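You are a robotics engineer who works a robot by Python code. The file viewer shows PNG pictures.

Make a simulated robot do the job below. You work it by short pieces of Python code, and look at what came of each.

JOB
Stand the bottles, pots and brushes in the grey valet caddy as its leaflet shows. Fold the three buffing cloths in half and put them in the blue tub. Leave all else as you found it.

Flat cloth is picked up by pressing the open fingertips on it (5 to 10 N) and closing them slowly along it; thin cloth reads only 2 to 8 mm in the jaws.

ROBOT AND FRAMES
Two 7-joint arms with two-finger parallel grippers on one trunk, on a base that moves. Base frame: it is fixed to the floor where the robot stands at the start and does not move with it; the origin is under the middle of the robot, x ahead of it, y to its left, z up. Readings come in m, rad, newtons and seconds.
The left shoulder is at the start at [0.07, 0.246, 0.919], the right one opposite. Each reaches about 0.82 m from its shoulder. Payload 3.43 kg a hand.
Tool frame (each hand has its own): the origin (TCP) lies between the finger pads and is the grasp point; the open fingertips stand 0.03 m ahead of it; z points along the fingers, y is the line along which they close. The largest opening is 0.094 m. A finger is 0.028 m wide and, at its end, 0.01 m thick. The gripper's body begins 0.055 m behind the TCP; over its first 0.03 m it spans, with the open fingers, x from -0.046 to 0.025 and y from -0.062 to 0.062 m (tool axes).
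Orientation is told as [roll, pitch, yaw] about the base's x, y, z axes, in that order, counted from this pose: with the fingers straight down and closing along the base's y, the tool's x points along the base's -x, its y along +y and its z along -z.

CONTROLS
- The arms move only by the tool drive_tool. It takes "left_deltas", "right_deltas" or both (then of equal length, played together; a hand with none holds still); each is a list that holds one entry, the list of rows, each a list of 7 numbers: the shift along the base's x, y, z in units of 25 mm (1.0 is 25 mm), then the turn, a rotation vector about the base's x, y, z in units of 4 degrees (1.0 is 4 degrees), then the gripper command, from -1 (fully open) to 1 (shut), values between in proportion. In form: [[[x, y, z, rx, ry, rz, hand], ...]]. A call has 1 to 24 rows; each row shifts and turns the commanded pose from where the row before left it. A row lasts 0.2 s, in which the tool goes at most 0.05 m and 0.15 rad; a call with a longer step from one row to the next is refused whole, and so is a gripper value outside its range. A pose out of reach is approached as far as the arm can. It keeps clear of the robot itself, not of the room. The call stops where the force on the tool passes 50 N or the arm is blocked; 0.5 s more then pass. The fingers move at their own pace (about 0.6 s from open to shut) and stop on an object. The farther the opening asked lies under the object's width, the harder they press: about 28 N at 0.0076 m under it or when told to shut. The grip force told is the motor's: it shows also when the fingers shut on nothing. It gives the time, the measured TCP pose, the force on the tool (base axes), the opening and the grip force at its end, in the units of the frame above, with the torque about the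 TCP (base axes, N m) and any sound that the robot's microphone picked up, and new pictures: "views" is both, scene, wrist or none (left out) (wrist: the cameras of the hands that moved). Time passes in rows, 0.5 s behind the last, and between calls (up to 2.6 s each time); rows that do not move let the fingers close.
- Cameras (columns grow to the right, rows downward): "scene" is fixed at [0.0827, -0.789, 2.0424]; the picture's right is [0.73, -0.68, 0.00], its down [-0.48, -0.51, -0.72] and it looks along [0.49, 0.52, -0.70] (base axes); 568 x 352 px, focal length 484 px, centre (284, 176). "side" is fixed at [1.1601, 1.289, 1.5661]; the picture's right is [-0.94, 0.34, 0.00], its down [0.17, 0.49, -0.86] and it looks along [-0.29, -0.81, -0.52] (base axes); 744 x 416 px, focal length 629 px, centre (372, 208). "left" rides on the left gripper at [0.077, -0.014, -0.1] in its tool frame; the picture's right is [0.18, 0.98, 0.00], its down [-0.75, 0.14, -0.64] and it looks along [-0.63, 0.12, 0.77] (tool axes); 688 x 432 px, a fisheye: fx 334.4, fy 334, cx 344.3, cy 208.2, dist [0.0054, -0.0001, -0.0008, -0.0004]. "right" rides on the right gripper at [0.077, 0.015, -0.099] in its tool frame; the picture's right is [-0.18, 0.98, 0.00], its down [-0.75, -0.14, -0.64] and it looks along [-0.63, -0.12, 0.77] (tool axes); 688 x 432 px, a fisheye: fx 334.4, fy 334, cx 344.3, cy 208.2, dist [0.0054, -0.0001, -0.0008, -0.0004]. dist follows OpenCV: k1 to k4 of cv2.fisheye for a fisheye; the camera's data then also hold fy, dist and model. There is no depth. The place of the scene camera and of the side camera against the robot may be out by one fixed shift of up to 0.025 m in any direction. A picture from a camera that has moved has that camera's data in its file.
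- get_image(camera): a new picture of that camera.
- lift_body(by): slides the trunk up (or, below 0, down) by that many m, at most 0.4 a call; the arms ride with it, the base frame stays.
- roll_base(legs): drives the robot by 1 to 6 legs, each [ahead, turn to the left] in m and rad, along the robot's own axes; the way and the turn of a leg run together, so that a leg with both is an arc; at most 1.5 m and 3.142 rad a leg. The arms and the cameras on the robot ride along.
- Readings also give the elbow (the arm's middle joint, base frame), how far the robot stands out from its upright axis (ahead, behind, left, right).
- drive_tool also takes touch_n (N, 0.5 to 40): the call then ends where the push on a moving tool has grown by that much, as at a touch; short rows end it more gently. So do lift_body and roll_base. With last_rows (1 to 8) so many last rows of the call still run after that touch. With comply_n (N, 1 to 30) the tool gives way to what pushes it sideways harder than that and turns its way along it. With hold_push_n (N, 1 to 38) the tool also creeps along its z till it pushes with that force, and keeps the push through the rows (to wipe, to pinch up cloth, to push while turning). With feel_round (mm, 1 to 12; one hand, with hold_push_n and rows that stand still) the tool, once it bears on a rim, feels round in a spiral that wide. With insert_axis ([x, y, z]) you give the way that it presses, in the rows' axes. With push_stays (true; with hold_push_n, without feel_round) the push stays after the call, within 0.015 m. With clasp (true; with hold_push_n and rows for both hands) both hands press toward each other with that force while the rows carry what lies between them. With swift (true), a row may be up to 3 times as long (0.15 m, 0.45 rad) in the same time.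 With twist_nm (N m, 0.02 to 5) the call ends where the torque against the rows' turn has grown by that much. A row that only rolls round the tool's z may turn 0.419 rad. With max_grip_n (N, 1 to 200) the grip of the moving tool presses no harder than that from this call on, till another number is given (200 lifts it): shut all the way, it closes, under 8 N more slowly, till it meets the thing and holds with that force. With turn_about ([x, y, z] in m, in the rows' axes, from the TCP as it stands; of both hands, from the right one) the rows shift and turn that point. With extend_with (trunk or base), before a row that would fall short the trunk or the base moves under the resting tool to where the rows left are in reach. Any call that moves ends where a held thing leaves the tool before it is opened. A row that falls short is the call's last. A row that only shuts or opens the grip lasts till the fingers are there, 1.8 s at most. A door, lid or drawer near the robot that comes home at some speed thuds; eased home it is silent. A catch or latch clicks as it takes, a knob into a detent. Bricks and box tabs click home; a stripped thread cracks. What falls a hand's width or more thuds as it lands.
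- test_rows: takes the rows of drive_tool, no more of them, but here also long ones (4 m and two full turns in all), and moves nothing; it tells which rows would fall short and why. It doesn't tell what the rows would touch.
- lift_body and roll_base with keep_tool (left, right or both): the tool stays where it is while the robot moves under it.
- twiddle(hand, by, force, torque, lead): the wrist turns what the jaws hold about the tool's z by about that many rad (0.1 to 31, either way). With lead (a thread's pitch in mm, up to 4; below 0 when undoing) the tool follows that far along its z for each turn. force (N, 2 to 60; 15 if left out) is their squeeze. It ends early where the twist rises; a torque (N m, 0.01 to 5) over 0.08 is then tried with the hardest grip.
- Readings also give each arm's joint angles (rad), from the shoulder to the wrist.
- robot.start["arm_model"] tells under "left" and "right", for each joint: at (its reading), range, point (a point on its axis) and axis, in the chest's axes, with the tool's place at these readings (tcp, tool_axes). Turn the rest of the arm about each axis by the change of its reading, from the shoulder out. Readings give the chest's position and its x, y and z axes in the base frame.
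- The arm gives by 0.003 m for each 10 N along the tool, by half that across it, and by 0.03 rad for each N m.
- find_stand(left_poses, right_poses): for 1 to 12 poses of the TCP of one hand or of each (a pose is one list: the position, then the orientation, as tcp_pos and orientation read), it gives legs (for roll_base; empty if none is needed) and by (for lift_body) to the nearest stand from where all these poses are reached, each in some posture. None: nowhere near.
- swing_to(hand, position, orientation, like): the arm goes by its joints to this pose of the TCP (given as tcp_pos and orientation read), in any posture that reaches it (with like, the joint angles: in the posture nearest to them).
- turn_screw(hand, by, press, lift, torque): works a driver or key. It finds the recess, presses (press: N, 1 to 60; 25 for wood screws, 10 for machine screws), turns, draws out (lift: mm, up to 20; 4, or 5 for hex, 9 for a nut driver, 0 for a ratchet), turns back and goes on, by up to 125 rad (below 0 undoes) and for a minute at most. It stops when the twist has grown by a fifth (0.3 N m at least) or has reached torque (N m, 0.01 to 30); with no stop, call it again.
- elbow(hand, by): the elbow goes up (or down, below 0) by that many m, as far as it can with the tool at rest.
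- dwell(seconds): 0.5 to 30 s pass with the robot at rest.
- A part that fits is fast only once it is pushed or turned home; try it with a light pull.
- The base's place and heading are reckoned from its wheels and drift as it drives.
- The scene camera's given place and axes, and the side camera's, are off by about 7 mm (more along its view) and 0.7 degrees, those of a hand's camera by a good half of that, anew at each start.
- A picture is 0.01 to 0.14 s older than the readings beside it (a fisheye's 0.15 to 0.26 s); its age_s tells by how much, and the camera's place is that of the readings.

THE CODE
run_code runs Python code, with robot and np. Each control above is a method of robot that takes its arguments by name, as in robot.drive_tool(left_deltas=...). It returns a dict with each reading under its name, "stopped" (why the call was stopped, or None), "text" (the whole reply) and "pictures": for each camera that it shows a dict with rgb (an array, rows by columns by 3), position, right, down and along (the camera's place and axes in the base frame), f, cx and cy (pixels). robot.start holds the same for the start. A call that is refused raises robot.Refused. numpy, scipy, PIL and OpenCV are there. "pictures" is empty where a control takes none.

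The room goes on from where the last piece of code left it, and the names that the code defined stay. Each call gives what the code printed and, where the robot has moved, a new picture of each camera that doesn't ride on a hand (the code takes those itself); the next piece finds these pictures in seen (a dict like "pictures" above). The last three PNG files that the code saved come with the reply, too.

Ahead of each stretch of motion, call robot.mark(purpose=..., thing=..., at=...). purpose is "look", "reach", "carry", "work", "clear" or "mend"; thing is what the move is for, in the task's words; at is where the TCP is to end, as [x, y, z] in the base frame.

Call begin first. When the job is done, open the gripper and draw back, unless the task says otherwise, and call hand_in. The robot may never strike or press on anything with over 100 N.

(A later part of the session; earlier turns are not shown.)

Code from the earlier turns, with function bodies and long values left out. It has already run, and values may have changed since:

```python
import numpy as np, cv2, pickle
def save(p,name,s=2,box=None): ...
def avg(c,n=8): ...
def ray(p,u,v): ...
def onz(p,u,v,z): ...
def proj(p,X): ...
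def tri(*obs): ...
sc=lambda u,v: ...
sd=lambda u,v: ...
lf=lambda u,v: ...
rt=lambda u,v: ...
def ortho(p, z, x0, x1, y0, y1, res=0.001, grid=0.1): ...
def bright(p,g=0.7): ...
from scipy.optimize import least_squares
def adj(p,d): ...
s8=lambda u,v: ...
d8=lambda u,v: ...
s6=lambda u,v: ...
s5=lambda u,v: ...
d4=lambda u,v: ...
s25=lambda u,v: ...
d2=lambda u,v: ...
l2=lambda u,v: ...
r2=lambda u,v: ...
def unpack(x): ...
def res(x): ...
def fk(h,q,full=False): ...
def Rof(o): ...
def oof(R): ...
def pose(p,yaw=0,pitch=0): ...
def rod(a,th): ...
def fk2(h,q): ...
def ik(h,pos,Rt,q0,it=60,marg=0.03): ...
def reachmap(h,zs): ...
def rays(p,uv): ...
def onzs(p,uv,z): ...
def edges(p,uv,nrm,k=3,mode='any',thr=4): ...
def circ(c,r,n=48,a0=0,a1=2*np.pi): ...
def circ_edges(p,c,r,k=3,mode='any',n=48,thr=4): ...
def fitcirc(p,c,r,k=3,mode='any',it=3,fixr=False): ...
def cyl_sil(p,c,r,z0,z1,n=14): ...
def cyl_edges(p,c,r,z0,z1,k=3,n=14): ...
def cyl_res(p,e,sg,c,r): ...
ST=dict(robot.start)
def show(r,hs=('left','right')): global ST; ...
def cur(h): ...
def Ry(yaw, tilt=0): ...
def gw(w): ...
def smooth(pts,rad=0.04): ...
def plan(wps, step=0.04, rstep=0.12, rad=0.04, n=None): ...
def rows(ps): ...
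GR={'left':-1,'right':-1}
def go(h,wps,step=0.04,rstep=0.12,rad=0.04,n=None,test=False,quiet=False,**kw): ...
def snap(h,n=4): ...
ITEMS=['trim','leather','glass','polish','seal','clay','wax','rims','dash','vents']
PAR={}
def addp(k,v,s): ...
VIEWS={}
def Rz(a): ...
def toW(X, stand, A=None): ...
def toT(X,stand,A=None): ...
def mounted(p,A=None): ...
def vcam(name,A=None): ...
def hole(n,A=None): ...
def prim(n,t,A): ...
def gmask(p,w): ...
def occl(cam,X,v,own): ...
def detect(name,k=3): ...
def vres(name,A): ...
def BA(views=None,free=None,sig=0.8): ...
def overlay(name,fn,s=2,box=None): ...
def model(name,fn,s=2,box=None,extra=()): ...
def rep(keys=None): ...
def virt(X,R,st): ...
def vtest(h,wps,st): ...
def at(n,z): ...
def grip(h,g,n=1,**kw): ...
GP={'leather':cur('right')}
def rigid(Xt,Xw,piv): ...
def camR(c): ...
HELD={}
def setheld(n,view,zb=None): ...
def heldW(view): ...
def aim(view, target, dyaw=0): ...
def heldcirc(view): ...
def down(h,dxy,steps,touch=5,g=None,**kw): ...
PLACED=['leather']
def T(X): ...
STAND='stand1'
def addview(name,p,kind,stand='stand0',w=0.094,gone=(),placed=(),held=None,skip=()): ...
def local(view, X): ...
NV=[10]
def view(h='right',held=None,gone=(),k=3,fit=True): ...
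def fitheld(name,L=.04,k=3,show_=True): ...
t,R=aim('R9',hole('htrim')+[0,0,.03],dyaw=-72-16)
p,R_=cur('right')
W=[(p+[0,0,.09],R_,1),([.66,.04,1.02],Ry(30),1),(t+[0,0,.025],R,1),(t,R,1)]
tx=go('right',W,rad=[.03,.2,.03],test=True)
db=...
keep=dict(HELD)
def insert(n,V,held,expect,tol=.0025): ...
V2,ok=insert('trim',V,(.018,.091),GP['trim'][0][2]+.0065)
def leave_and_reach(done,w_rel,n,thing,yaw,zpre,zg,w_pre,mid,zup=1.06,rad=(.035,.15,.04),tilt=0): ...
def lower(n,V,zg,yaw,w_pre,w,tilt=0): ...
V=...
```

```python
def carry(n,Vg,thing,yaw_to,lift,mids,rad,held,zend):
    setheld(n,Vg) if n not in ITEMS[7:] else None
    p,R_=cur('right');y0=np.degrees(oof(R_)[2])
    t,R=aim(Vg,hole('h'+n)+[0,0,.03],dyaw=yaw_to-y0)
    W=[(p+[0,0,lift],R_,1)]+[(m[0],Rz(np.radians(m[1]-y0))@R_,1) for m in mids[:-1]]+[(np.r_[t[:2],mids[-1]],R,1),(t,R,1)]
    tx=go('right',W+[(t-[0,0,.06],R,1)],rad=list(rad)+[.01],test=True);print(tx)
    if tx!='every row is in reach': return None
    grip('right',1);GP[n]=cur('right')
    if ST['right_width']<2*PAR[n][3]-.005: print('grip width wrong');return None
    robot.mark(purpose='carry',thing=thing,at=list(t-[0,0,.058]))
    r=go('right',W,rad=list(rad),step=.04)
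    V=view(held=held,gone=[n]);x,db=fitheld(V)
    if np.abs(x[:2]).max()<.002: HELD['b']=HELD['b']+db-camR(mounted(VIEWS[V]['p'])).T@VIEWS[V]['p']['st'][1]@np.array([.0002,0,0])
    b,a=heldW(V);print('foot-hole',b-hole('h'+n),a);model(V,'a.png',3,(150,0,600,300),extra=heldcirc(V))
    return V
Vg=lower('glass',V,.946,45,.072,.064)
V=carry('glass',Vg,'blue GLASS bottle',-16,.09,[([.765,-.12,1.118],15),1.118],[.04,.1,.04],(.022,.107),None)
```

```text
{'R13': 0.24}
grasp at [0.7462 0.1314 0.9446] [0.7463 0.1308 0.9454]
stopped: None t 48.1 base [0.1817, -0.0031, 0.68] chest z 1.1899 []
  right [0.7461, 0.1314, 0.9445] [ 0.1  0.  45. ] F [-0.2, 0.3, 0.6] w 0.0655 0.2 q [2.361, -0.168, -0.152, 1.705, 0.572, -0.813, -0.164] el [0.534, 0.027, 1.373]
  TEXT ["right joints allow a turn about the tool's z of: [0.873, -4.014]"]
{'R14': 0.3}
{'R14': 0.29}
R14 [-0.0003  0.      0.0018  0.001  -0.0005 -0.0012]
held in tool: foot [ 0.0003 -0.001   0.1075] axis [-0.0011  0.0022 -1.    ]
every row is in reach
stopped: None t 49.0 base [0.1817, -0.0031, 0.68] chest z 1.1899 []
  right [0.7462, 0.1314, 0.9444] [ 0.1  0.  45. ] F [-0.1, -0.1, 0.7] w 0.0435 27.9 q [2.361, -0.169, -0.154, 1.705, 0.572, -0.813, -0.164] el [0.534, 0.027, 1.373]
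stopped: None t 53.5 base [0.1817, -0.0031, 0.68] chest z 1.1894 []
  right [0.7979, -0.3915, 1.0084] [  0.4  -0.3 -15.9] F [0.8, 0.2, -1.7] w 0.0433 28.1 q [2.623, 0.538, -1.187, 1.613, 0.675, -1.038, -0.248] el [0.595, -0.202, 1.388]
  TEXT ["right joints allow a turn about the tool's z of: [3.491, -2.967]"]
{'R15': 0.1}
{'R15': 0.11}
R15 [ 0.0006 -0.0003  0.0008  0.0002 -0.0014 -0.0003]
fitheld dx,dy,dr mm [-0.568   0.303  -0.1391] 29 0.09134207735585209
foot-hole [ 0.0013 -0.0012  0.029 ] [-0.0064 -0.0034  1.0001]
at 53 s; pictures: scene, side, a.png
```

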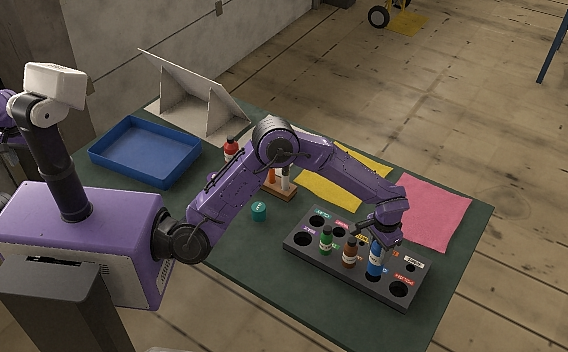

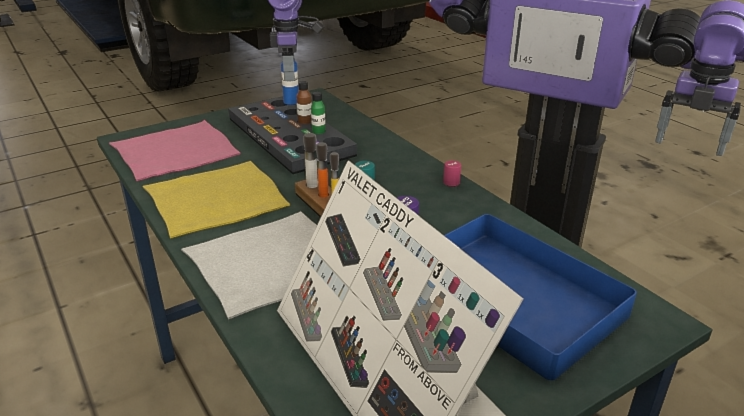

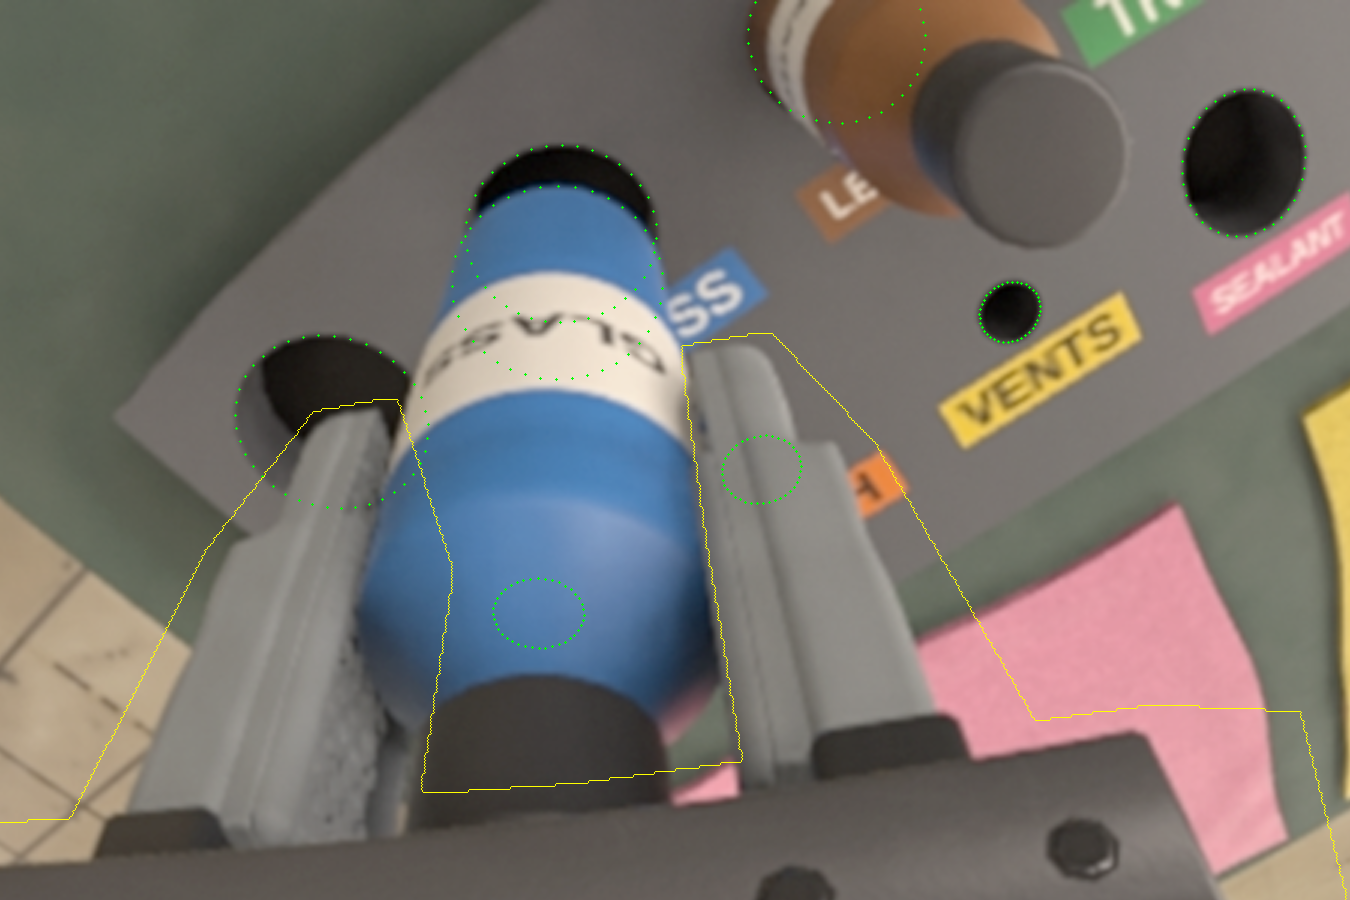

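```python
def refit(n,V,zb=None,bias=.0002):
    p=VIEWS[V]['p'];t,R=p['st'];m=mounted(p);Rc=camR(m)
    b=m['position']+Rc@HELD['b'];a=Rc@HELD['a']
    L=GP[n][0][2]+PAR[STAND][3]-(PAR['ztab'][0] if zb is None else zb)
    b=b+a*((t-b)@a-L);HELD['b']=Rc.T@(b-m['position'])
    x,db=fitheld(V)
    if np.abs(x[:2]).max()<.003: HELD['b']=HELD['b']+db-Rc.T@R@np.array([bias,0,0])
    print('foot in tool',R.T@(m['position']+Rc@HELD['b']-t));b,a=heldW(V);print('foot-hole',b-hole('h'+n),a)
refit('glass',V)
V2,ok=insert('glass',V,(.022,.106),GP['glass'][0][2]+.0065);print(ok)
save(bright(snap('right')),'a.png')
```

```text
fitheld dx,dy,dr mm [ 0.981   0.1872 -0.3988] 29 0.08414136358912522
foot in tool [ 0.0007 -0.0015  0.1055]
foot-hole [ 0.0006 -0.0008  0.031 ] [-0.0064 -0.0034  1.0001]
stopped: None t 54.7 base [0.1817, -0.0031, 0.68] chest z 1.1894 []
  right [0.7985, -0.39, 0.9832] [ -0.1  -0.1 -15.9] F [0.1, -0.5, -1.4] w 0.0433 27.9 q [2.585, 0.578, -1.15, 1.613, 0.663, -0.977, -0.265] el [0.604, -0.205, 1.377]
  TEXT ["right joints allow a turn about the tool's z of: [3.491, -3.142]"]
{'R16': 0.14}
{'R16': 0.16}
R16 [ 0.0001 -0.0003  0.0019  0.0002 -0.0013 -0.0002]
foot-hole [0.0003 0.0002 0.0069] [-0.0001  0.003   1.    ]
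stopped: stopped in row 15 (right hand): the force on the tool changed by as much as was asked; the commanded pose now lies on the row's line, as far along as the tool got t 58.2 base [0.1817, -0.0031, 0.68] chest z 1.1893 []
  right [0.7983, -0.3905, 0.9513] [  0.1  -0.2 -15.9] F [0.0, -1.2, 0.7] w 0.0433 27.6 q [2.548, 0.642, -1.107, 1.6, 0.651, -0.902, -0.297] el [0.614, -0.216, 1.361]
  T [0.14, -0.02, 0.0]
sank 0.03189999999999993 above expected 0.00040000000000006697
True
at 58 s; pictures: scene, side, a.png
```

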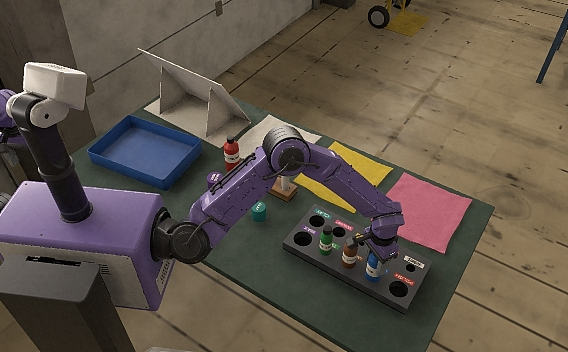

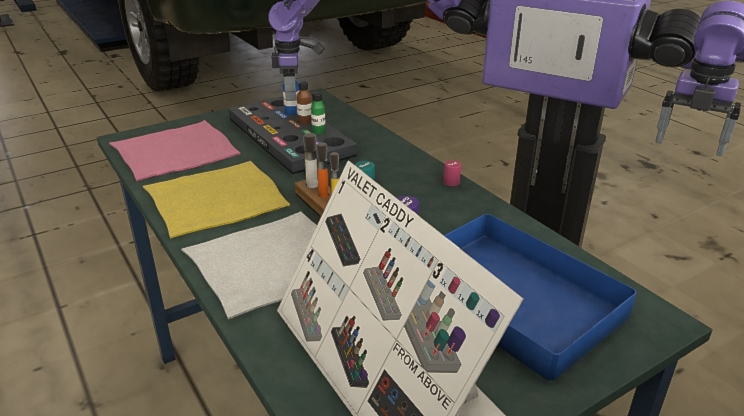

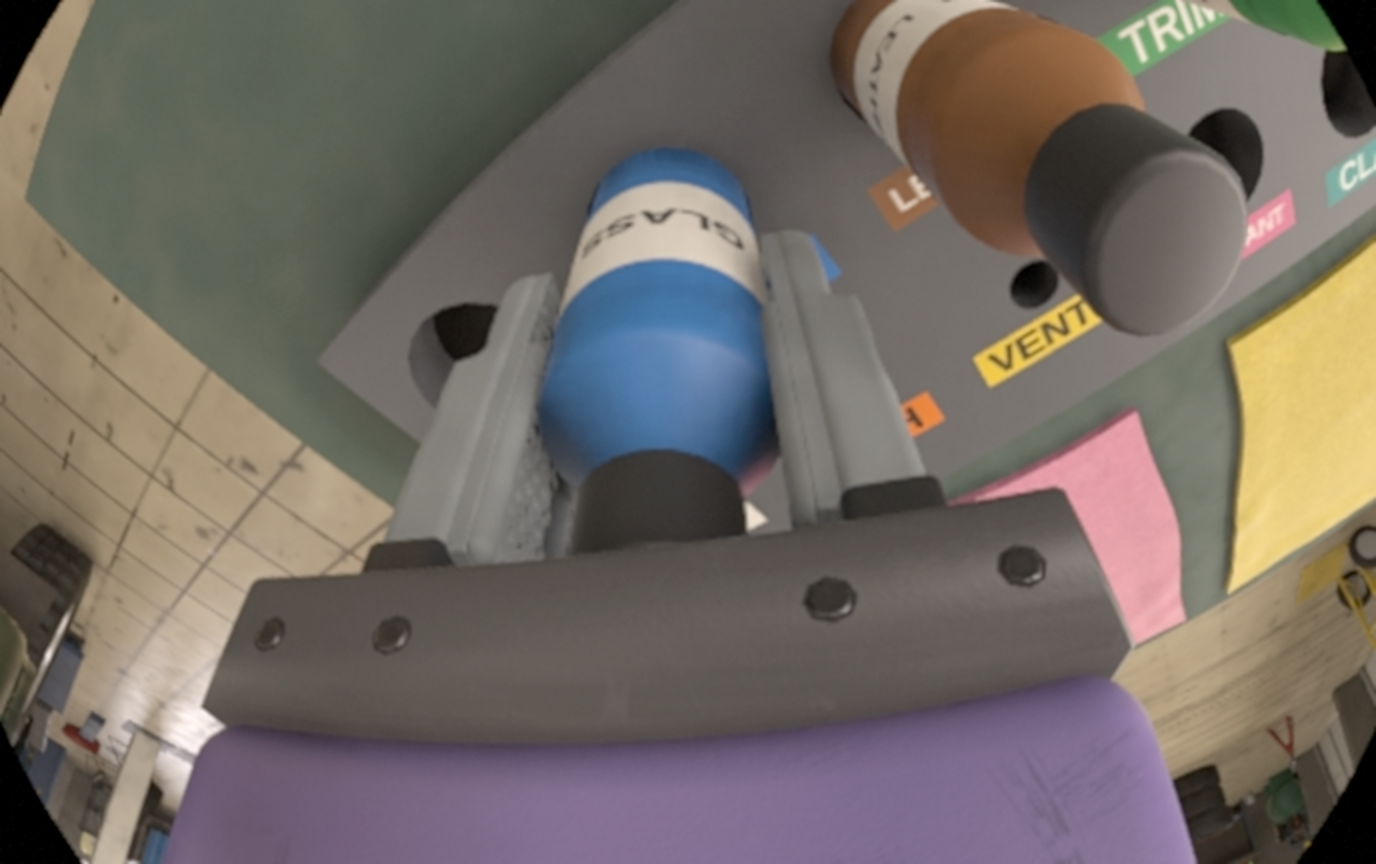

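```python
V=leave_and_reach(('glass','blue GLASS bottle'),.060,'polish','red POLISH bottle',45,1.045,.946,.08,[([.76,0,1.08],Ry(20))],zup=1.08,rad=(.04,.15,.035))
for nm in (V,'R13'): detect(nm,4)
SD=BA();rep(['mright','caddy','stand1','cap','ztab']+ITEMS)
model(V,'a.png')
```

```text
every row is in reach
stopped: None t 58.5 base [0.1817, -0.0031, 0.68] chest z 1.1894 []
  right [0.7985, -0.3905, 0.9511] [  0.1  -0.2 -15.9] F [0.1, -0.9, 0.5] w 0.0604 0.0 q [2.548, 0.642, -1.107, 1.6, 0.651, -0.901, -0.297] el [0.614, -0.215, 1.361]
stopped: None t 62.9 base [0.1816, -0.0031, 0.68] chest z 1.1891 []
  right [0.8084, 0.261, 1.0447] [ 0.   0.2 44.9] F [-0.1, 0.0, 0.6] w 0.0785 0.0 q [2.126, -0.19, -0.171, 0.899, 0.689, -1.482, 0.312] el [0.558, 0.054, 1.315]
  TEXT ["right joints allow a turn about the tool's z of: [2.793, -3.84]"]
{'R17': 0.42}
{'R17': 0.36}
R17 [-0.0006  0.0006  0.0004 -0.0001  0.0006 -0.001 ]
{'S0': 0.13, 'S2': 0.13, 'S1': 0.13, 'D1': 0.14, 'L0': 0.13, 'L1': 0.17, 'L2': 0.19, 'R0': 0.26, 'R1': 0.21, 'R2': 0.18, 'R3': 0.15, 'R5': 0.11, 'L5': 0.19, 'R6': 0.13, 'R7': 0.14, 'R8': 0.2, 'R9': 0.34, 'R11': 0.11, 'R12': 0.15, 'R13': 0.18, 'R14': 0.21, 'R15': 0.1, 'R16': 0.13, 'R17': 0.36}
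mright [-0.0037  0.0038  0.0049 -0.0005 -0.0031  0.0052] [0.0005 0.0007 0.0017 0.0005 0.0009 0.0014]
caddy [ 0.7843 -0.3057  0.8736  0.2335] [0.0008 0.001  0.0017 0.0015]
stand1 [-0.0008 -0.0018  0.0153  0.001 ] [0.0006 0.0007 0.0009 0.0004]
cap [0.0124] [0.0001]
ztab [0.8399] [0.0017]
trim [0.4508 0.3589 0.9736 0.0177] [0.0011 0.0009 0.0017 0.0001]
leather [ 0.5818 -0.0768  0.9784  0.0201] [0.0007 0.0008 0.0017 0.0001]
glass [0.7434 0.1377 0.988  0.0224] [0.001  0.001  0.0018 0.0001]
polish [0.8046 0.2691 0.9884 0.0258] [0.0011 0.0012 0.0018 0.0001]
seal [0.5219 0.0976 0.8897 0.0198] [0.0008 0.0008 0.0017 0.0001]
clay [0.7233 0.0323 0.8895 0.0237] [0.0009 0.001  0.0017 0.0001]
wax [0.6988 0.2323 0.8934 0.0276] [0.001  0.001  0.0017 0.0001]
rims [0.8583 0.0487 0.9884 0.0131] [0.001  0.0011 0.01   0.0001]
dash [0.8467 0.1029 0.9886 0.0104] [0.001  0.0011 0.01   0.0001]
vents [0.834  0.1562 0.9881 0.0075] [0.0011 0.0011 0.01   0.0001]
at 63 s; pictures: scene, side, a.png
```

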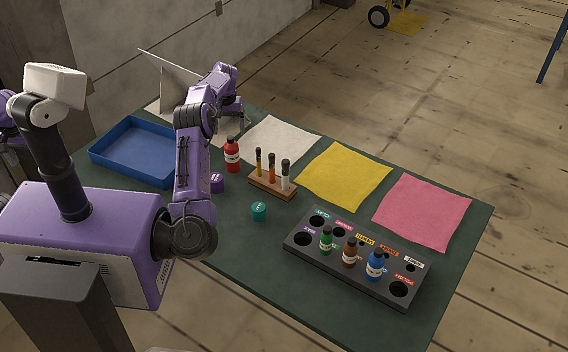

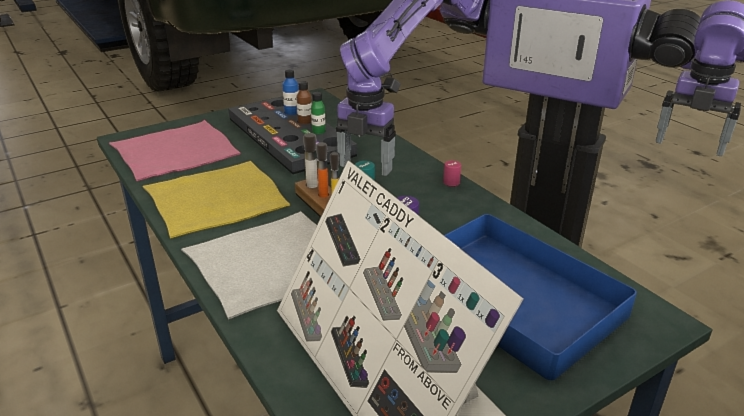

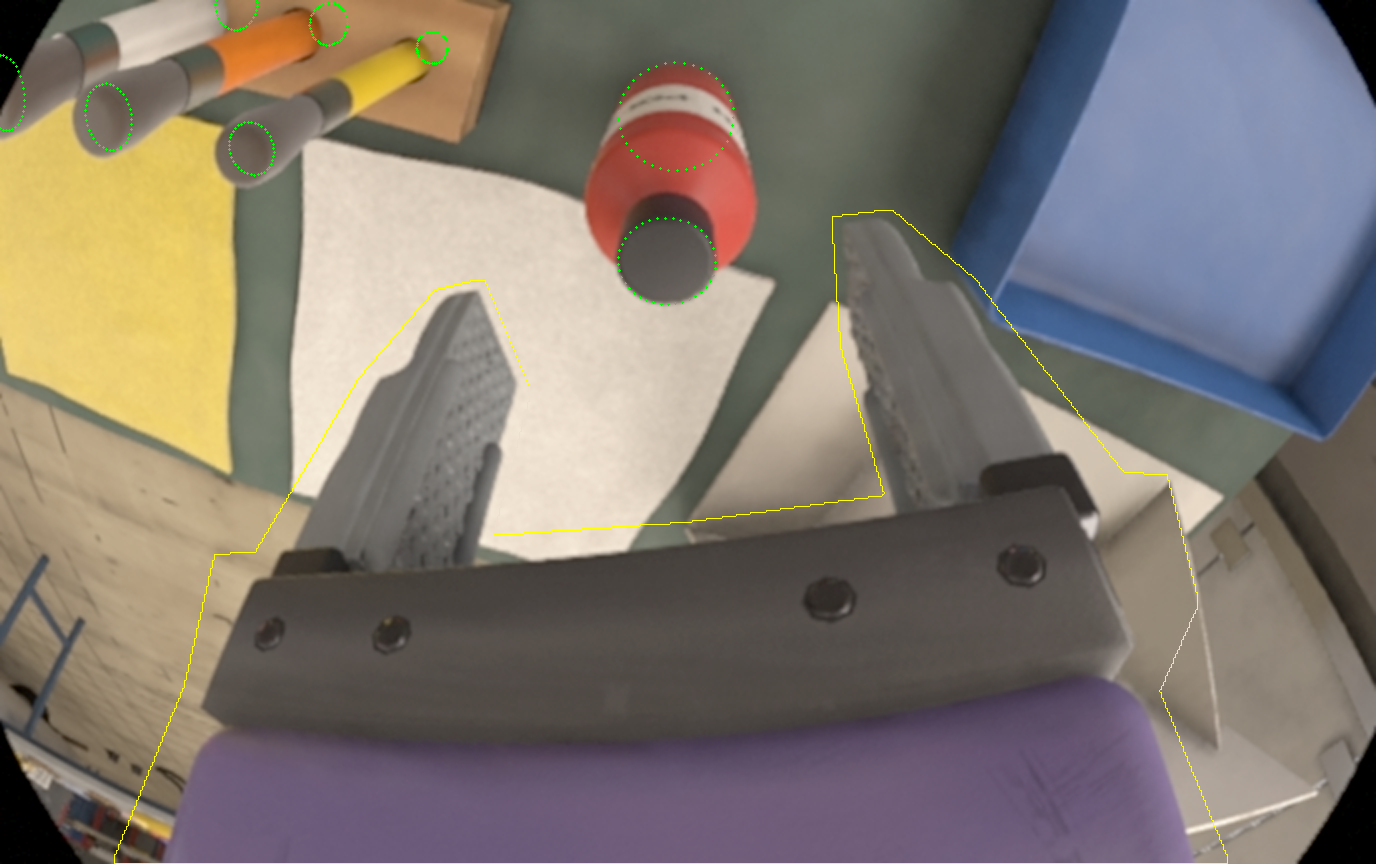

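```python
def carry(n,Vg,thing,yaw_to,lift,mids,rad,held,zb=None):
    setheld(n,Vg,zb)
    p,R_=cur('right');y0=np.degrees(oof(R_)[2])
    t,R=aim(Vg,hole('h'+n)+[0,0,.03],dyaw=yaw_to-y0)
    W=[(p+[0,0,lift],R_,1)]+[(m[0],Rz(np.radians(m[1]-y0))@R_,1) for m in mids[:-1]]+[(np.r_[t[:2],mids[-1]],R,1),(t,R,1)]
    tx=go('right',W+[(t-[0,0,.06],R,1)],rad=list(rad)+[.01],test=True);print(tx)
    if tx!='every row is in reach': return None
    grip('right',1);GP[n]=cur('right')
    if ST['right_width']<2*PAR[n][3]-.005: print('grip width wrong');return None
    robot.mark(purpose='carry',thing=thing,at=list(t-[0,0,.058]))
    r=go('right',W,rad=list(rad),step=.04)
    V=view(held=held,gone=[n]);refit(n,V,zb);model(V,'a.png',3,(150,0,600,300),extra=heldcirc(V))
    return V
Vg=lower('polish',V,.946,45,.078,.072)
V=carry('polish',Vg,'red POLISH bottle',-20,.175,[([.76,-.05,1.13],15),1.125],[.05,.15,.04],(.026,.107))
```

```text
{'R17': 0.35}
grasp at [0.8094 0.2611 0.9451] [0.8095 0.2612 0.945 ]
stopped: None t 64.7 base [0.1817, -0.0031, 0.68] chest z 1.1891 []
  right [0.8099, 0.262, 0.9449] [ 0.   0.2 44.9] F [0.1, 0.4, 0.6] w 0.0714 0.1 q [1.944, -0.192, -0.183, 0.878, 0.63, -1.283, 0.237] el [0.572, 0.066, 1.266]
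  TEXT ["right joints allow a turn about the tool's z of: [2.793, -3.665]"]
{'R18': 0.38}
{'R18': 0.39}
R18 [ 0.0001  0.0005 -0.0003  0.0005  0.0002  0.0005]
held in tool: foot [ 0.001  -0.0007  0.1058] axis [ 0.0028  0.0005 -0.9999]
Traceback (most recent call last):
  File "code32", line 16, in <module>
    V=carry('polish',Vg,'red POLISH bottle',-20,.175,[([.76,-.05,1.13],15),1.125],[.05,.15,.04],(.026,.107))
  File "code32", line 7, in carry
    tx=go('right',W+[(t-[0,0,.06],R,1)],rad=list(rad)+[.01],test=True);print(tx)
  File "code13", line 7, in go
    if test: return robot.test_rows(**{h+'_deltas':[rw]})['text']
                    ~~~~~~~~~~~~~~~^^^^^^^^^^^^^^^^^^^^^^
Refused: the rows must be a list of 1 to 24 entries
at 65 s; pictures: scene, side
```

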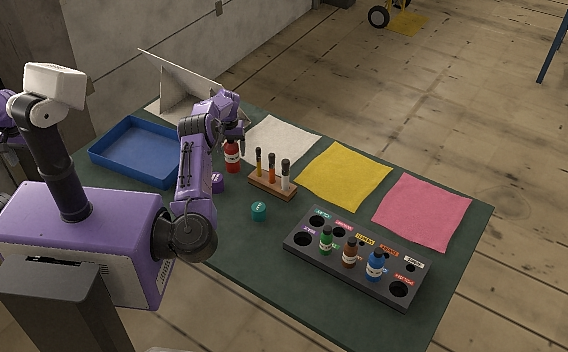

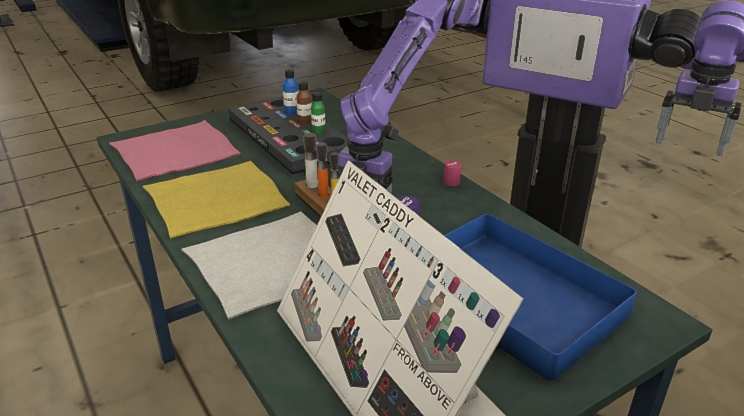

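```python
def go(h,wps,step=0.04,rstep=0.12,rad=0.04,n=None,test=False,quiet=False,**kw):
    p,R=cur(h);w=[(p,R,GR[h])]+[(np.array(w[0],float),w[1],w[2]) for w in wps]
    rw=rows(plan(w,step,rstep,rad,n))
    if len(rw)>24:
        r2=rows(plan(w,step,rstep,rad,24));a=np.array(r2)
        if test or (np.linalg.norm(a[:,:3],axis=1).max()*.025<.0495 and np.radians(np.linalg.norm(a[:,3:6],axis=1).max()*4)<.148): rw=r2
    if test: return robot.test_rows(**{h+'_deltas':[rw]})['text']
    for i in range(0,len(rw),24):
        r=robot.drive_tool(**{h+'_deltas':[rw[i:i+24]]},**kw)
        if r['stopped']: break
    GR[h]=wps[-1][2];show(r,(h,))
    ex=[l for l in r['text'].split('\n') if not l.startswith(('left_','right_','time_s','trunk tr','robot x','stands out','chest ')) and 'joints allow' not in l]
    if ex: print('  TEXT',ex)
    return r
V=carry('polish',Vg,'red POLISH bottle',-20,.175,[([.76,-.05,1.13],15),1.125],[.05,.15,.04],(.026,.107))
```

```text
held in tool: foot [ 0.001  -0.0007  0.1058] axis [ 0.0028  0.0005 -0.9999]
every row is in reach
stopped: None t 65.6 base [0.1817, -0.0031, 0.68] chest z 1.1891 []
  right [0.81, 0.2615, 0.9446] [ 0.   0.3 45.1] F [1.0, -0.4, 0.6] w 0.0517 27.4 q [1.943, -0.192, -0.182, 0.878, 0.628, -1.283, 0.232] el [0.572, 0.065, 1.266]
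stopped: None t 71.1 base [0.1817, -0.0031, 0.68] chest z 1.1895 []
  right [0.8164, -0.4698, 1.0088] [ -0.2   0.  -19.9] F [0.5, -0.4, -2.0] w 0.0517 27.9 q [2.587, 0.754, -1.258, 1.288, 0.714, -1.208, -0.175] el [0.611, -0.249, 1.3481]
{'R19': 0.07}
{'R19': 0.08}
R19 [ 0.0002 -0.0002  0.0002 -0.0002 -0.0004  0.0001]
fitheld dx,dy,dr mm [-0.4965  0.3856  0.168 ] 28 0.05613621340802452
foot in tool [ 0.0005 -0.0012  0.1058]
foot-hole [ 0.0006 -0.0017  0.0307] [-0.0021  0.0057  0.9999]
at 71 s; pictures: scene, side, a.png
```

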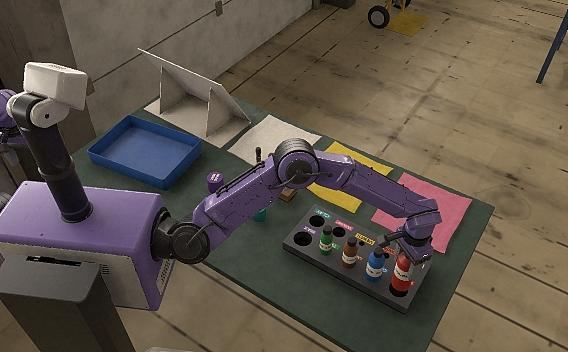

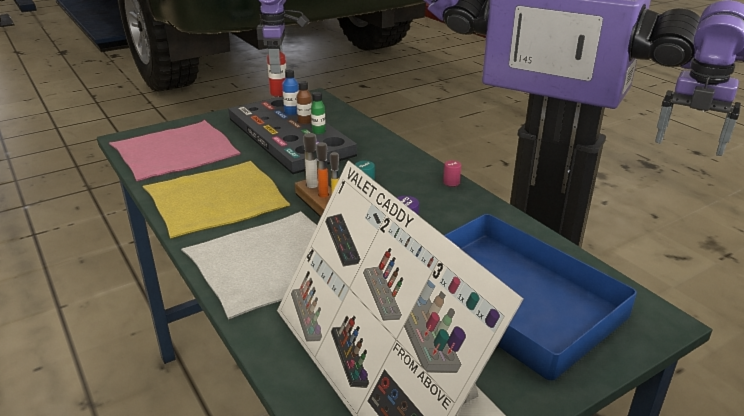

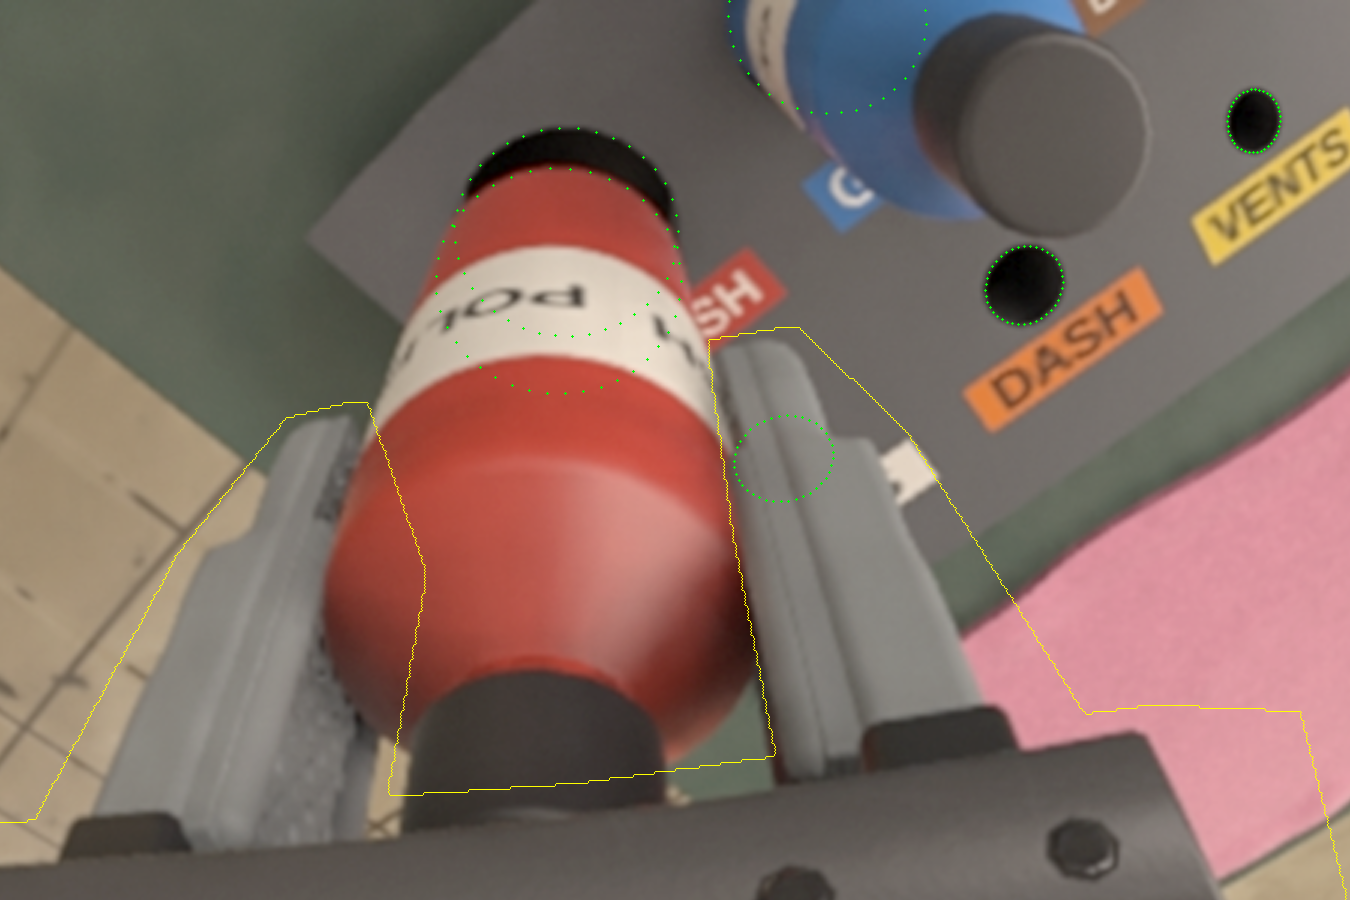

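```python
V2,ok=insert('polish',V,(.026,.106),GP['polish'][0][2]+.0065);print(ok)
save(bright(snap('right')),'a.png')
```

```text
stopped: None t 72.5 base [0.1817, -0.0031, 0.68] chest z 1.1895 []
  right [0.8153, -0.4688, 0.9836] [  0.2   0.  -19.9] F [0.5, -0.6, -1.9] w 0.0517 27.7 q [2.566, 0.792, -1.225, 1.295, 0.703, -1.148, -0.202] el [0.615, -0.254, 1.338]
{'R20': 0.16}
{'R20': 0.15}
R20 [-0.0003 -0.0002 -0.0003 -0.0006  0.0006  0.0003]
foot-hole [-0.0008 -0.      0.0048] [-0.0049 -0.0011  0.9999]
stopped: stopped in row 16 (right hand): the force on the tool changed by as much as was asked; the commanded pose now lies on the row's line, as far along as the tool got t 76.1 base [0.1817, -0.0031, 0.68] chest z 1.1894 []
  right [0.8169, -0.4686, 0.9511] [  0.2   0.1 -19.9] F [-0.2, -0.9, -1.0] w 0.0517 28.2 q [2.517, 0.852, -1.169, 1.276, 0.682, -1.087, -0.216] el [0.622, -0.262, 1.321]
  T [0.08, 0.02, 0.03]
sank 0.032500000000000084 above expected 0.0
True
at 76 s; pictures: scene, side, a.png
```

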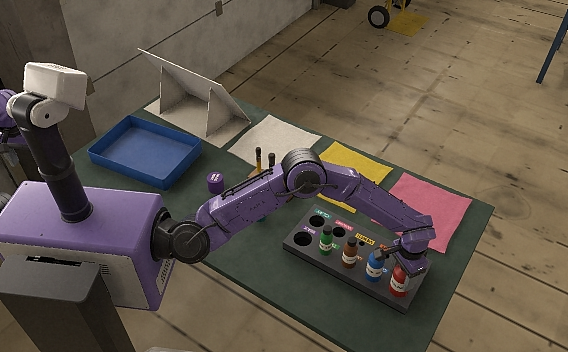

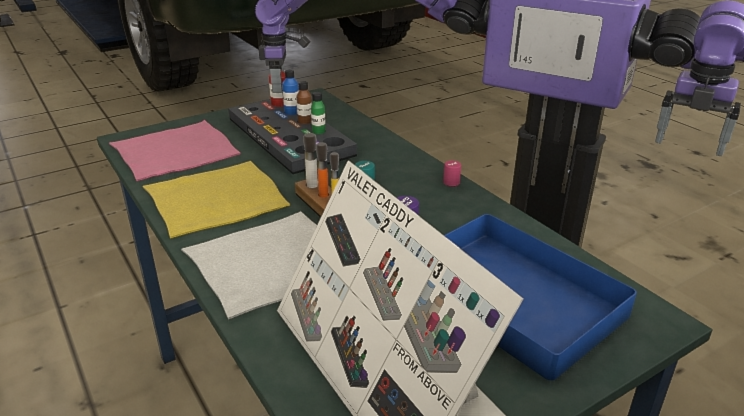

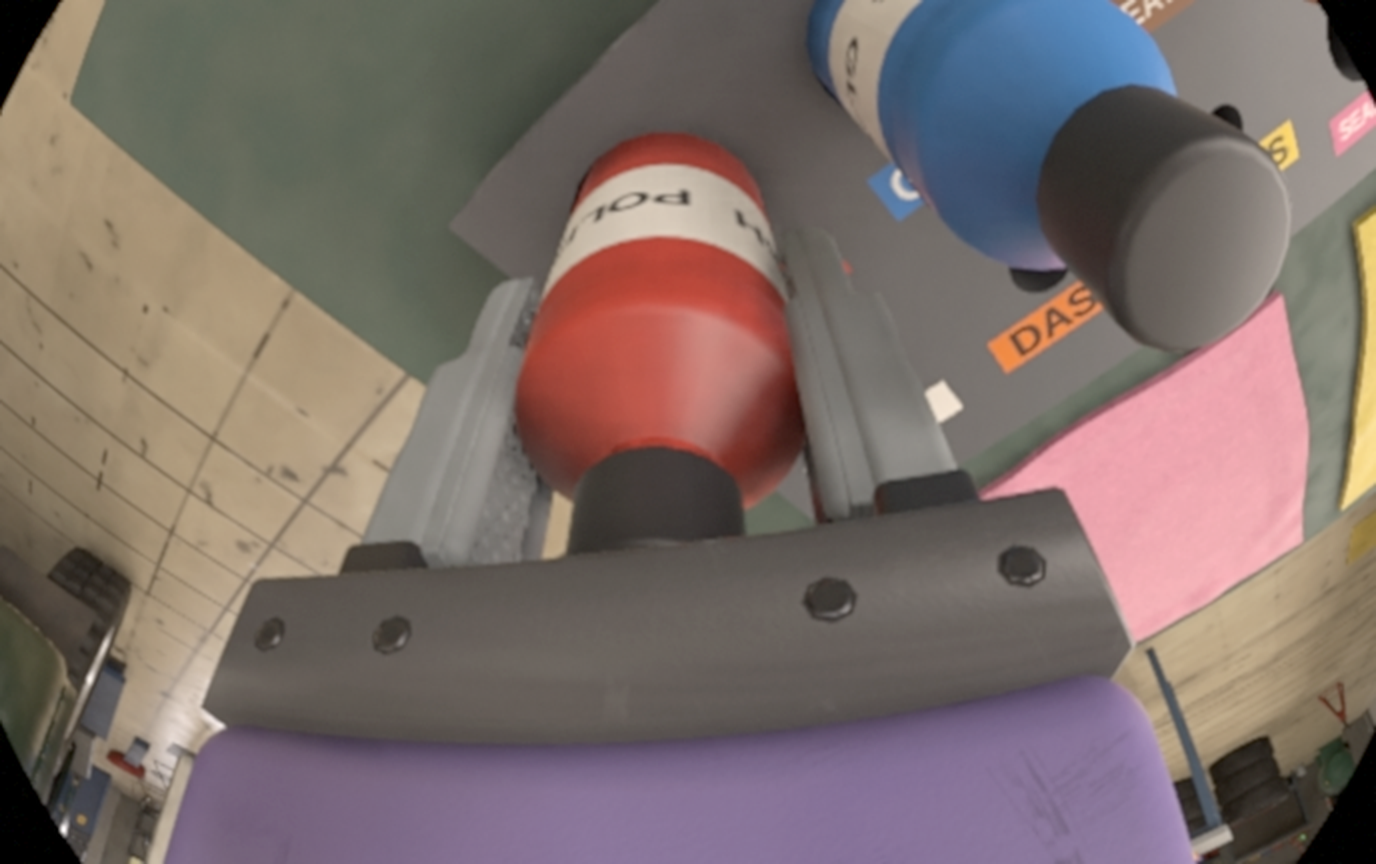

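```python
V=leave_and_reach(('polish','red POLISH bottle'),.064,'seal','pink SEAL pot',40,.955,.9005,.07,[([.68,-.12,1.07],Ry(15))],zup=1.065,rad=(.035,.15,.08))
if V: model(V,'a.png')
```

```text
right hand would fall short: row 14, 15, 16, 17, 18, 19 (row 14: the arm would meet the robot's body; short by 0.014 m and 0.017 rad; another posture of the arm reaches the last pose; with extend_with the robot looks for a place from which the rows are in reach)
at 76 s; pictures: scene, side
```

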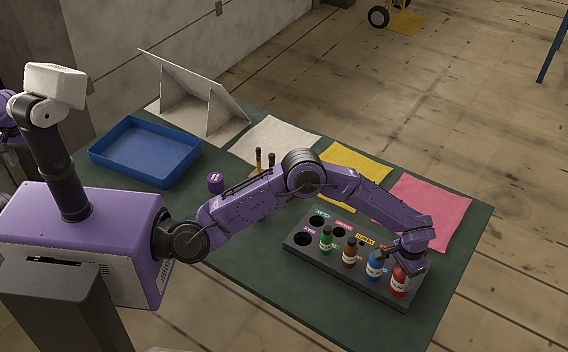

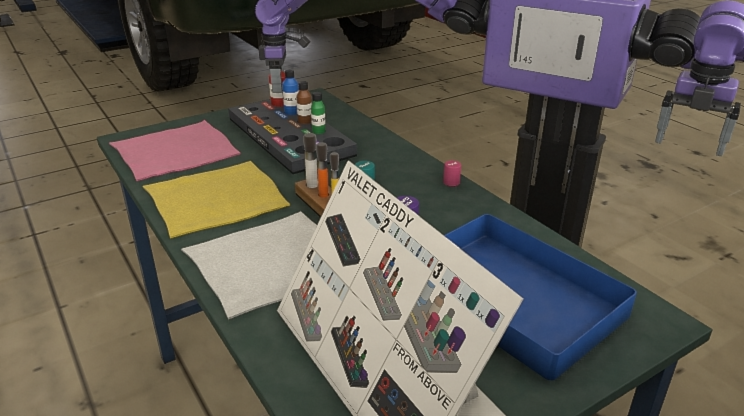

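```python
p,R=cur('right');tp=T(at('seal',.955));tg=T(at('seal',.9005))
for yaw in (-30,0,20,60,90,120):
  for mid,z2 in (([.70,-.06,1.06],.98),([.68,.05,1.05],.97)):
    W=[(np.r_[p[:2],1.065],R,0),(mid,Ry((yaw-20)/2),0),(np.r_[tp[:2],z2],Ry(yaw),0),(tp,Ry(yaw),0),(tg,Ry(yaw),0)]
    print(yaw,mid,go('right',W,rad=[.035,.12,.04,.01],test=True)[:170])
```

```text
-30 [0.7, -0.06, 1.06] right hand would fall short: row 17, 18, 19, 20 (row 17: the arm would meet the robot's body; short by 0.013 m and 0.0 rad; another posture of the arm reaches the last po
-30 [0.68, 0.05, 1.05] every row is in reach
0 [0.7, -0.06, 1.06] right hand would fall short: row 17, 18, 19, 20 (row 17: the arm would meet the robot's body; short by 0.012 m and 0.017 rad; another posture of the arm reaches the last 
0 [0.68, 0.05, 1.05] every row is in reach
20 [0.7, -0.06, 1.06] right hand would fall short: row 17, 18, 19, 20 (row 17: the arm would meet the robot's body; short by 0.013 m and 0.017 rad; another posture of the arm reaches the last 
20 [0.68, 0.05, 1.05] every row is in reach
60 [0.7, -0.06, 1.06] right hand would fall short: row 17, 18, 19, 20 (row 17: the arm would meet the robot's body; short by 0.014 m and 0.035 rad; another posture of the arm reaches the last 
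60 [0.68, 0.05, 1.05] every row is in reach
90 [0.7, -0.06, 1.06] right hand would fall short: row 17, 18, 19, 20, 21 (row 17: the arm would meet the robot's body; short by 0.01 m and 0.035 rad; another posture of the arm reaches the la
90 [0.68, 0.05, 1.05] every row is in reach
120 [0.7, -0.06, 1.06] right hand would fall short: row 17, 18, 19, 20, 21 (row 17: the arm would meet the robot's body; short by 0.024 m and 0.122 rad; another posture of the arm reaches the l
120 [0.68, 0.05, 1.05] every row is in reach
at 76 s; pictures: scene, side
```

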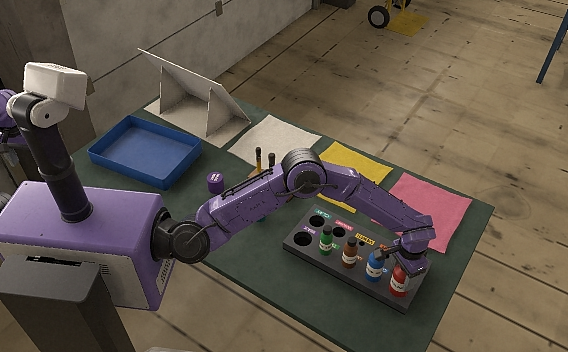

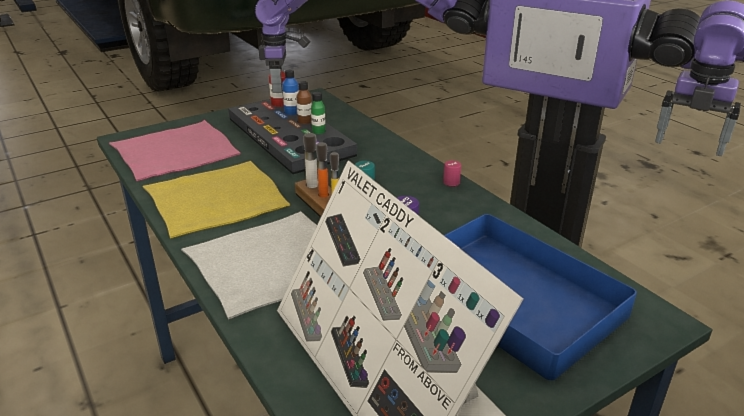

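```python
def leave2(done,w_rel,n,thing,W,rad,zg):
    tx=go('right',W+[(T(at(n,zg)),W[-1][1],0)],rad=list(rad)+[.01],test=True);print(tx)
    if tx!='every row is in reach': return None
    PLACED.append(done[0])
    robot.mark(purpose='clear',thing=done[1],at=list(W[0][0]))
    grip('right',gw(w_rel))
    robot.mark(purpose='reach',thing=thing,at=list(T(at(n,zg))))
    go('right',W,rad=list(rad),step=.045)
    return view()
W=[(np.r_[p[:2],1.07],R,gw(.064)),([.68,.06,1.055],Ry(-25),gw(.07)),(np.r_[tp[:2],.972],Ry(-25),gw(.07)),(tp,Ry(-25),gw(.07))]
V=leave2(('polish','red POLISH bottle'),.064,'seal','pink SEAL pot',W,[.035,.12,.04],.9005)
if V: model(V,'a.png')
```

```text
every row is in reach
stopped: None t 76.7 base [0.1817, -0.0031, 0.68] chest z 1.1895 []
  right [0.817, -0.4684, 0.9511] [  0.2   0.  -19.9] F [-0.2, -0.2, 0.7] w 0.0636 0.0 q [2.515, 0.853, -1.168, 1.272, 0.682, -1.087, -0.216] el [0.622, -0.262, 1.32]
stopped: None t 81.4 base [0.1817, -0.0031, 0.68] chest z 1.1895 []
  right [0.5232, 0.0944, 0.9542] [ -0.1   0.2 -25.1] F [0.5, -0.2, 0.0] w 0.0695 0.1 q [2.815, -0.206, 0.344, 2.414, 0.326, -0.419, 1.408] el [0.436, -0.02, 1.447]
{'R21': 0.28}
{'R21': 0.27}
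R21 [ 0.0021 -0.0002 -0.001  -0.0016 -0.0004  0.    ]
at 81 s; pictures: scene, side, a.png
```

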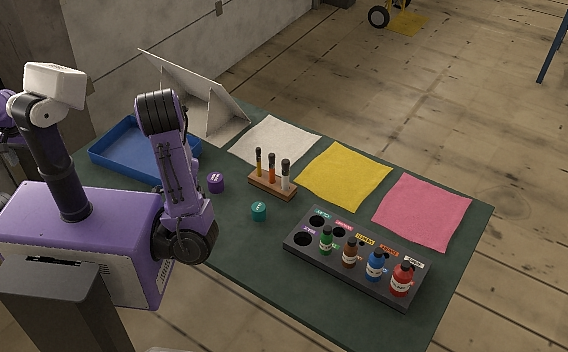

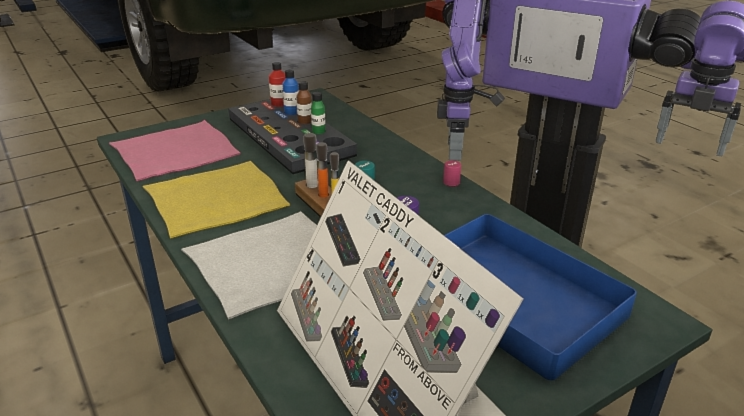

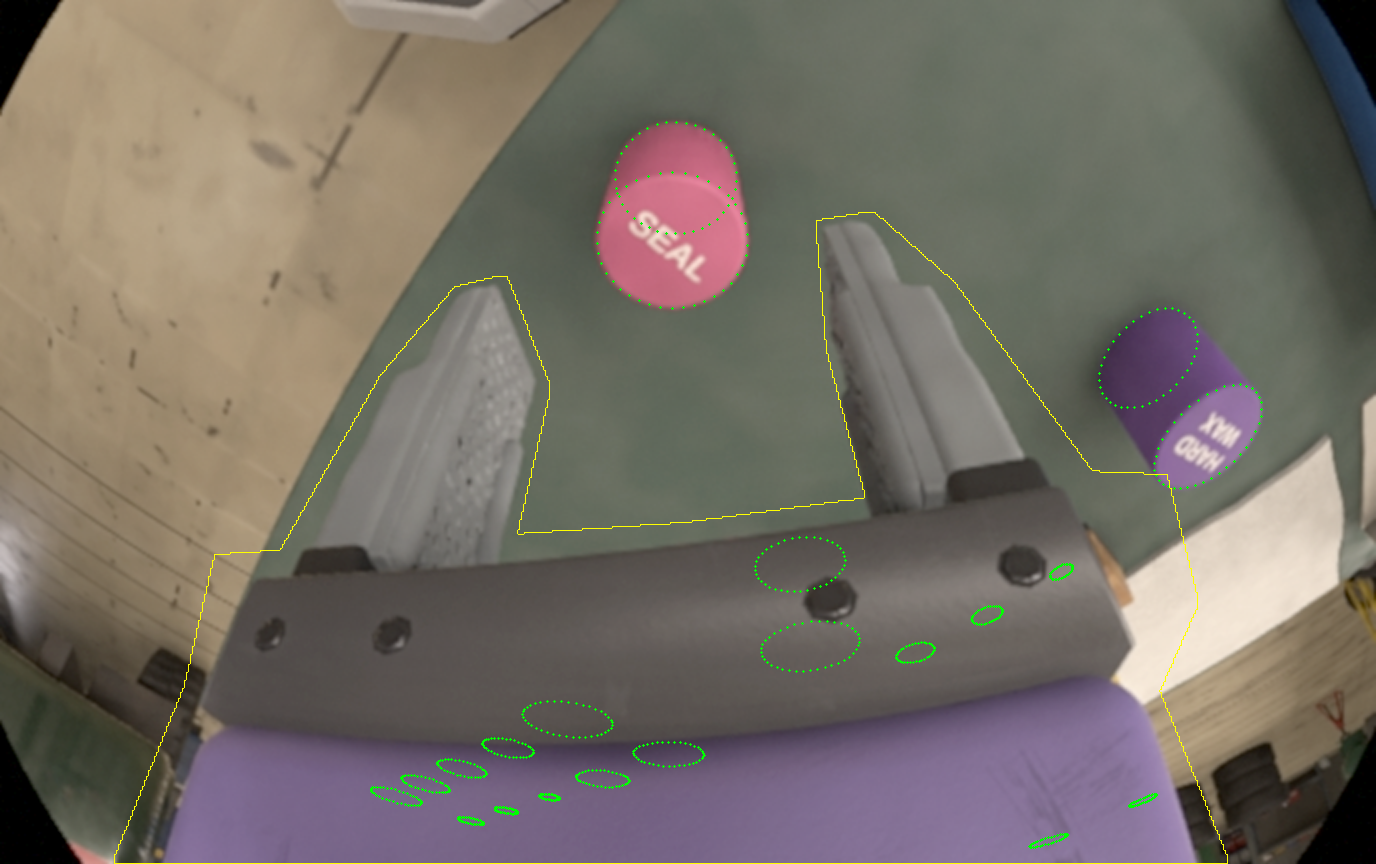

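```python
Vg=lower('seal',V,.902,-25,.066,.06)
V=carry('seal',Vg,'pink SEAL pot',-27,.062,[([.68,.05,.975],-25),([.835,-.10,.975],-26),.975],[.025,.1,.06,.012],(.02,.063))
```

```text
{'R21': 0.27}
grasp at [0.5221 0.0949 0.902 ] [0.5242 0.0941 0.901 ]
stopped: None t 82.7 base [0.1817, -0.0031, 0.68] chest z 1.1895 []
  right [0.5225, 0.095, 0.9017] [ -0.2   0.3 -25.1] F [0.3, 0.0, 0.2] w 0.0597 0.1 q [2.604, -0.248, 0.314, 2.367, 0.297, -0.23, 1.339] el [0.468, 0.02, 1.414]
{'R22': 0.33}
{'R22': 0.33}
R22 [ 0.0006 -0.0002  0.0005 -0.0014  0.0006  0.0004]
held in tool: foot [-0.0016  0.0003  0.0633] axis [ 0.005  -0.0056 -1.    ]
every row is in reach
stopped: None t 83.7 base [0.1817, -0.0031, 0.68] chest z 1.1895 []
  right [0.5222, 0.0947, 0.9018] [ -0.1   0.2 -25.1] F [0.0, 0.5, 0.7] w 0.0388 27.9 q [2.606, -0.25, 0.316, 2.368, 0.297, -0.227, 1.339] el [0.467, 0.02, 1.414]
stopped: None t 87.4 base [0.1817, -0.0031, 0.68] chest z 1.1895 []
  right [0.8448, -0.2157, 0.9658] [ -0.1   0.3 -26.7] F [0.0, -0.2, -0.4] w 0.0388 28.3 q [2.686, 0.62, -0.632, 1.672, -0.007, -0.876, 0.71] el [0.597, -0.213, 1.382]
{'R23': 0.15}
{'R23': 0.17}
R23 [-0.0002  0.0005 -0.0003  0.0004  0.0004  0.0007]
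fitheld dx,dy,dr mm [-0.0538 -0.6264  0.1997] 28 0.06784125148520019
foot in tool [-0.002  -0.0004  0.0629]
foot-hole [-0.0003  0.0003  0.0299] [-0.0013 -0.0032  1.    ]
at 87 s; pictures: scene, side, a.png
```

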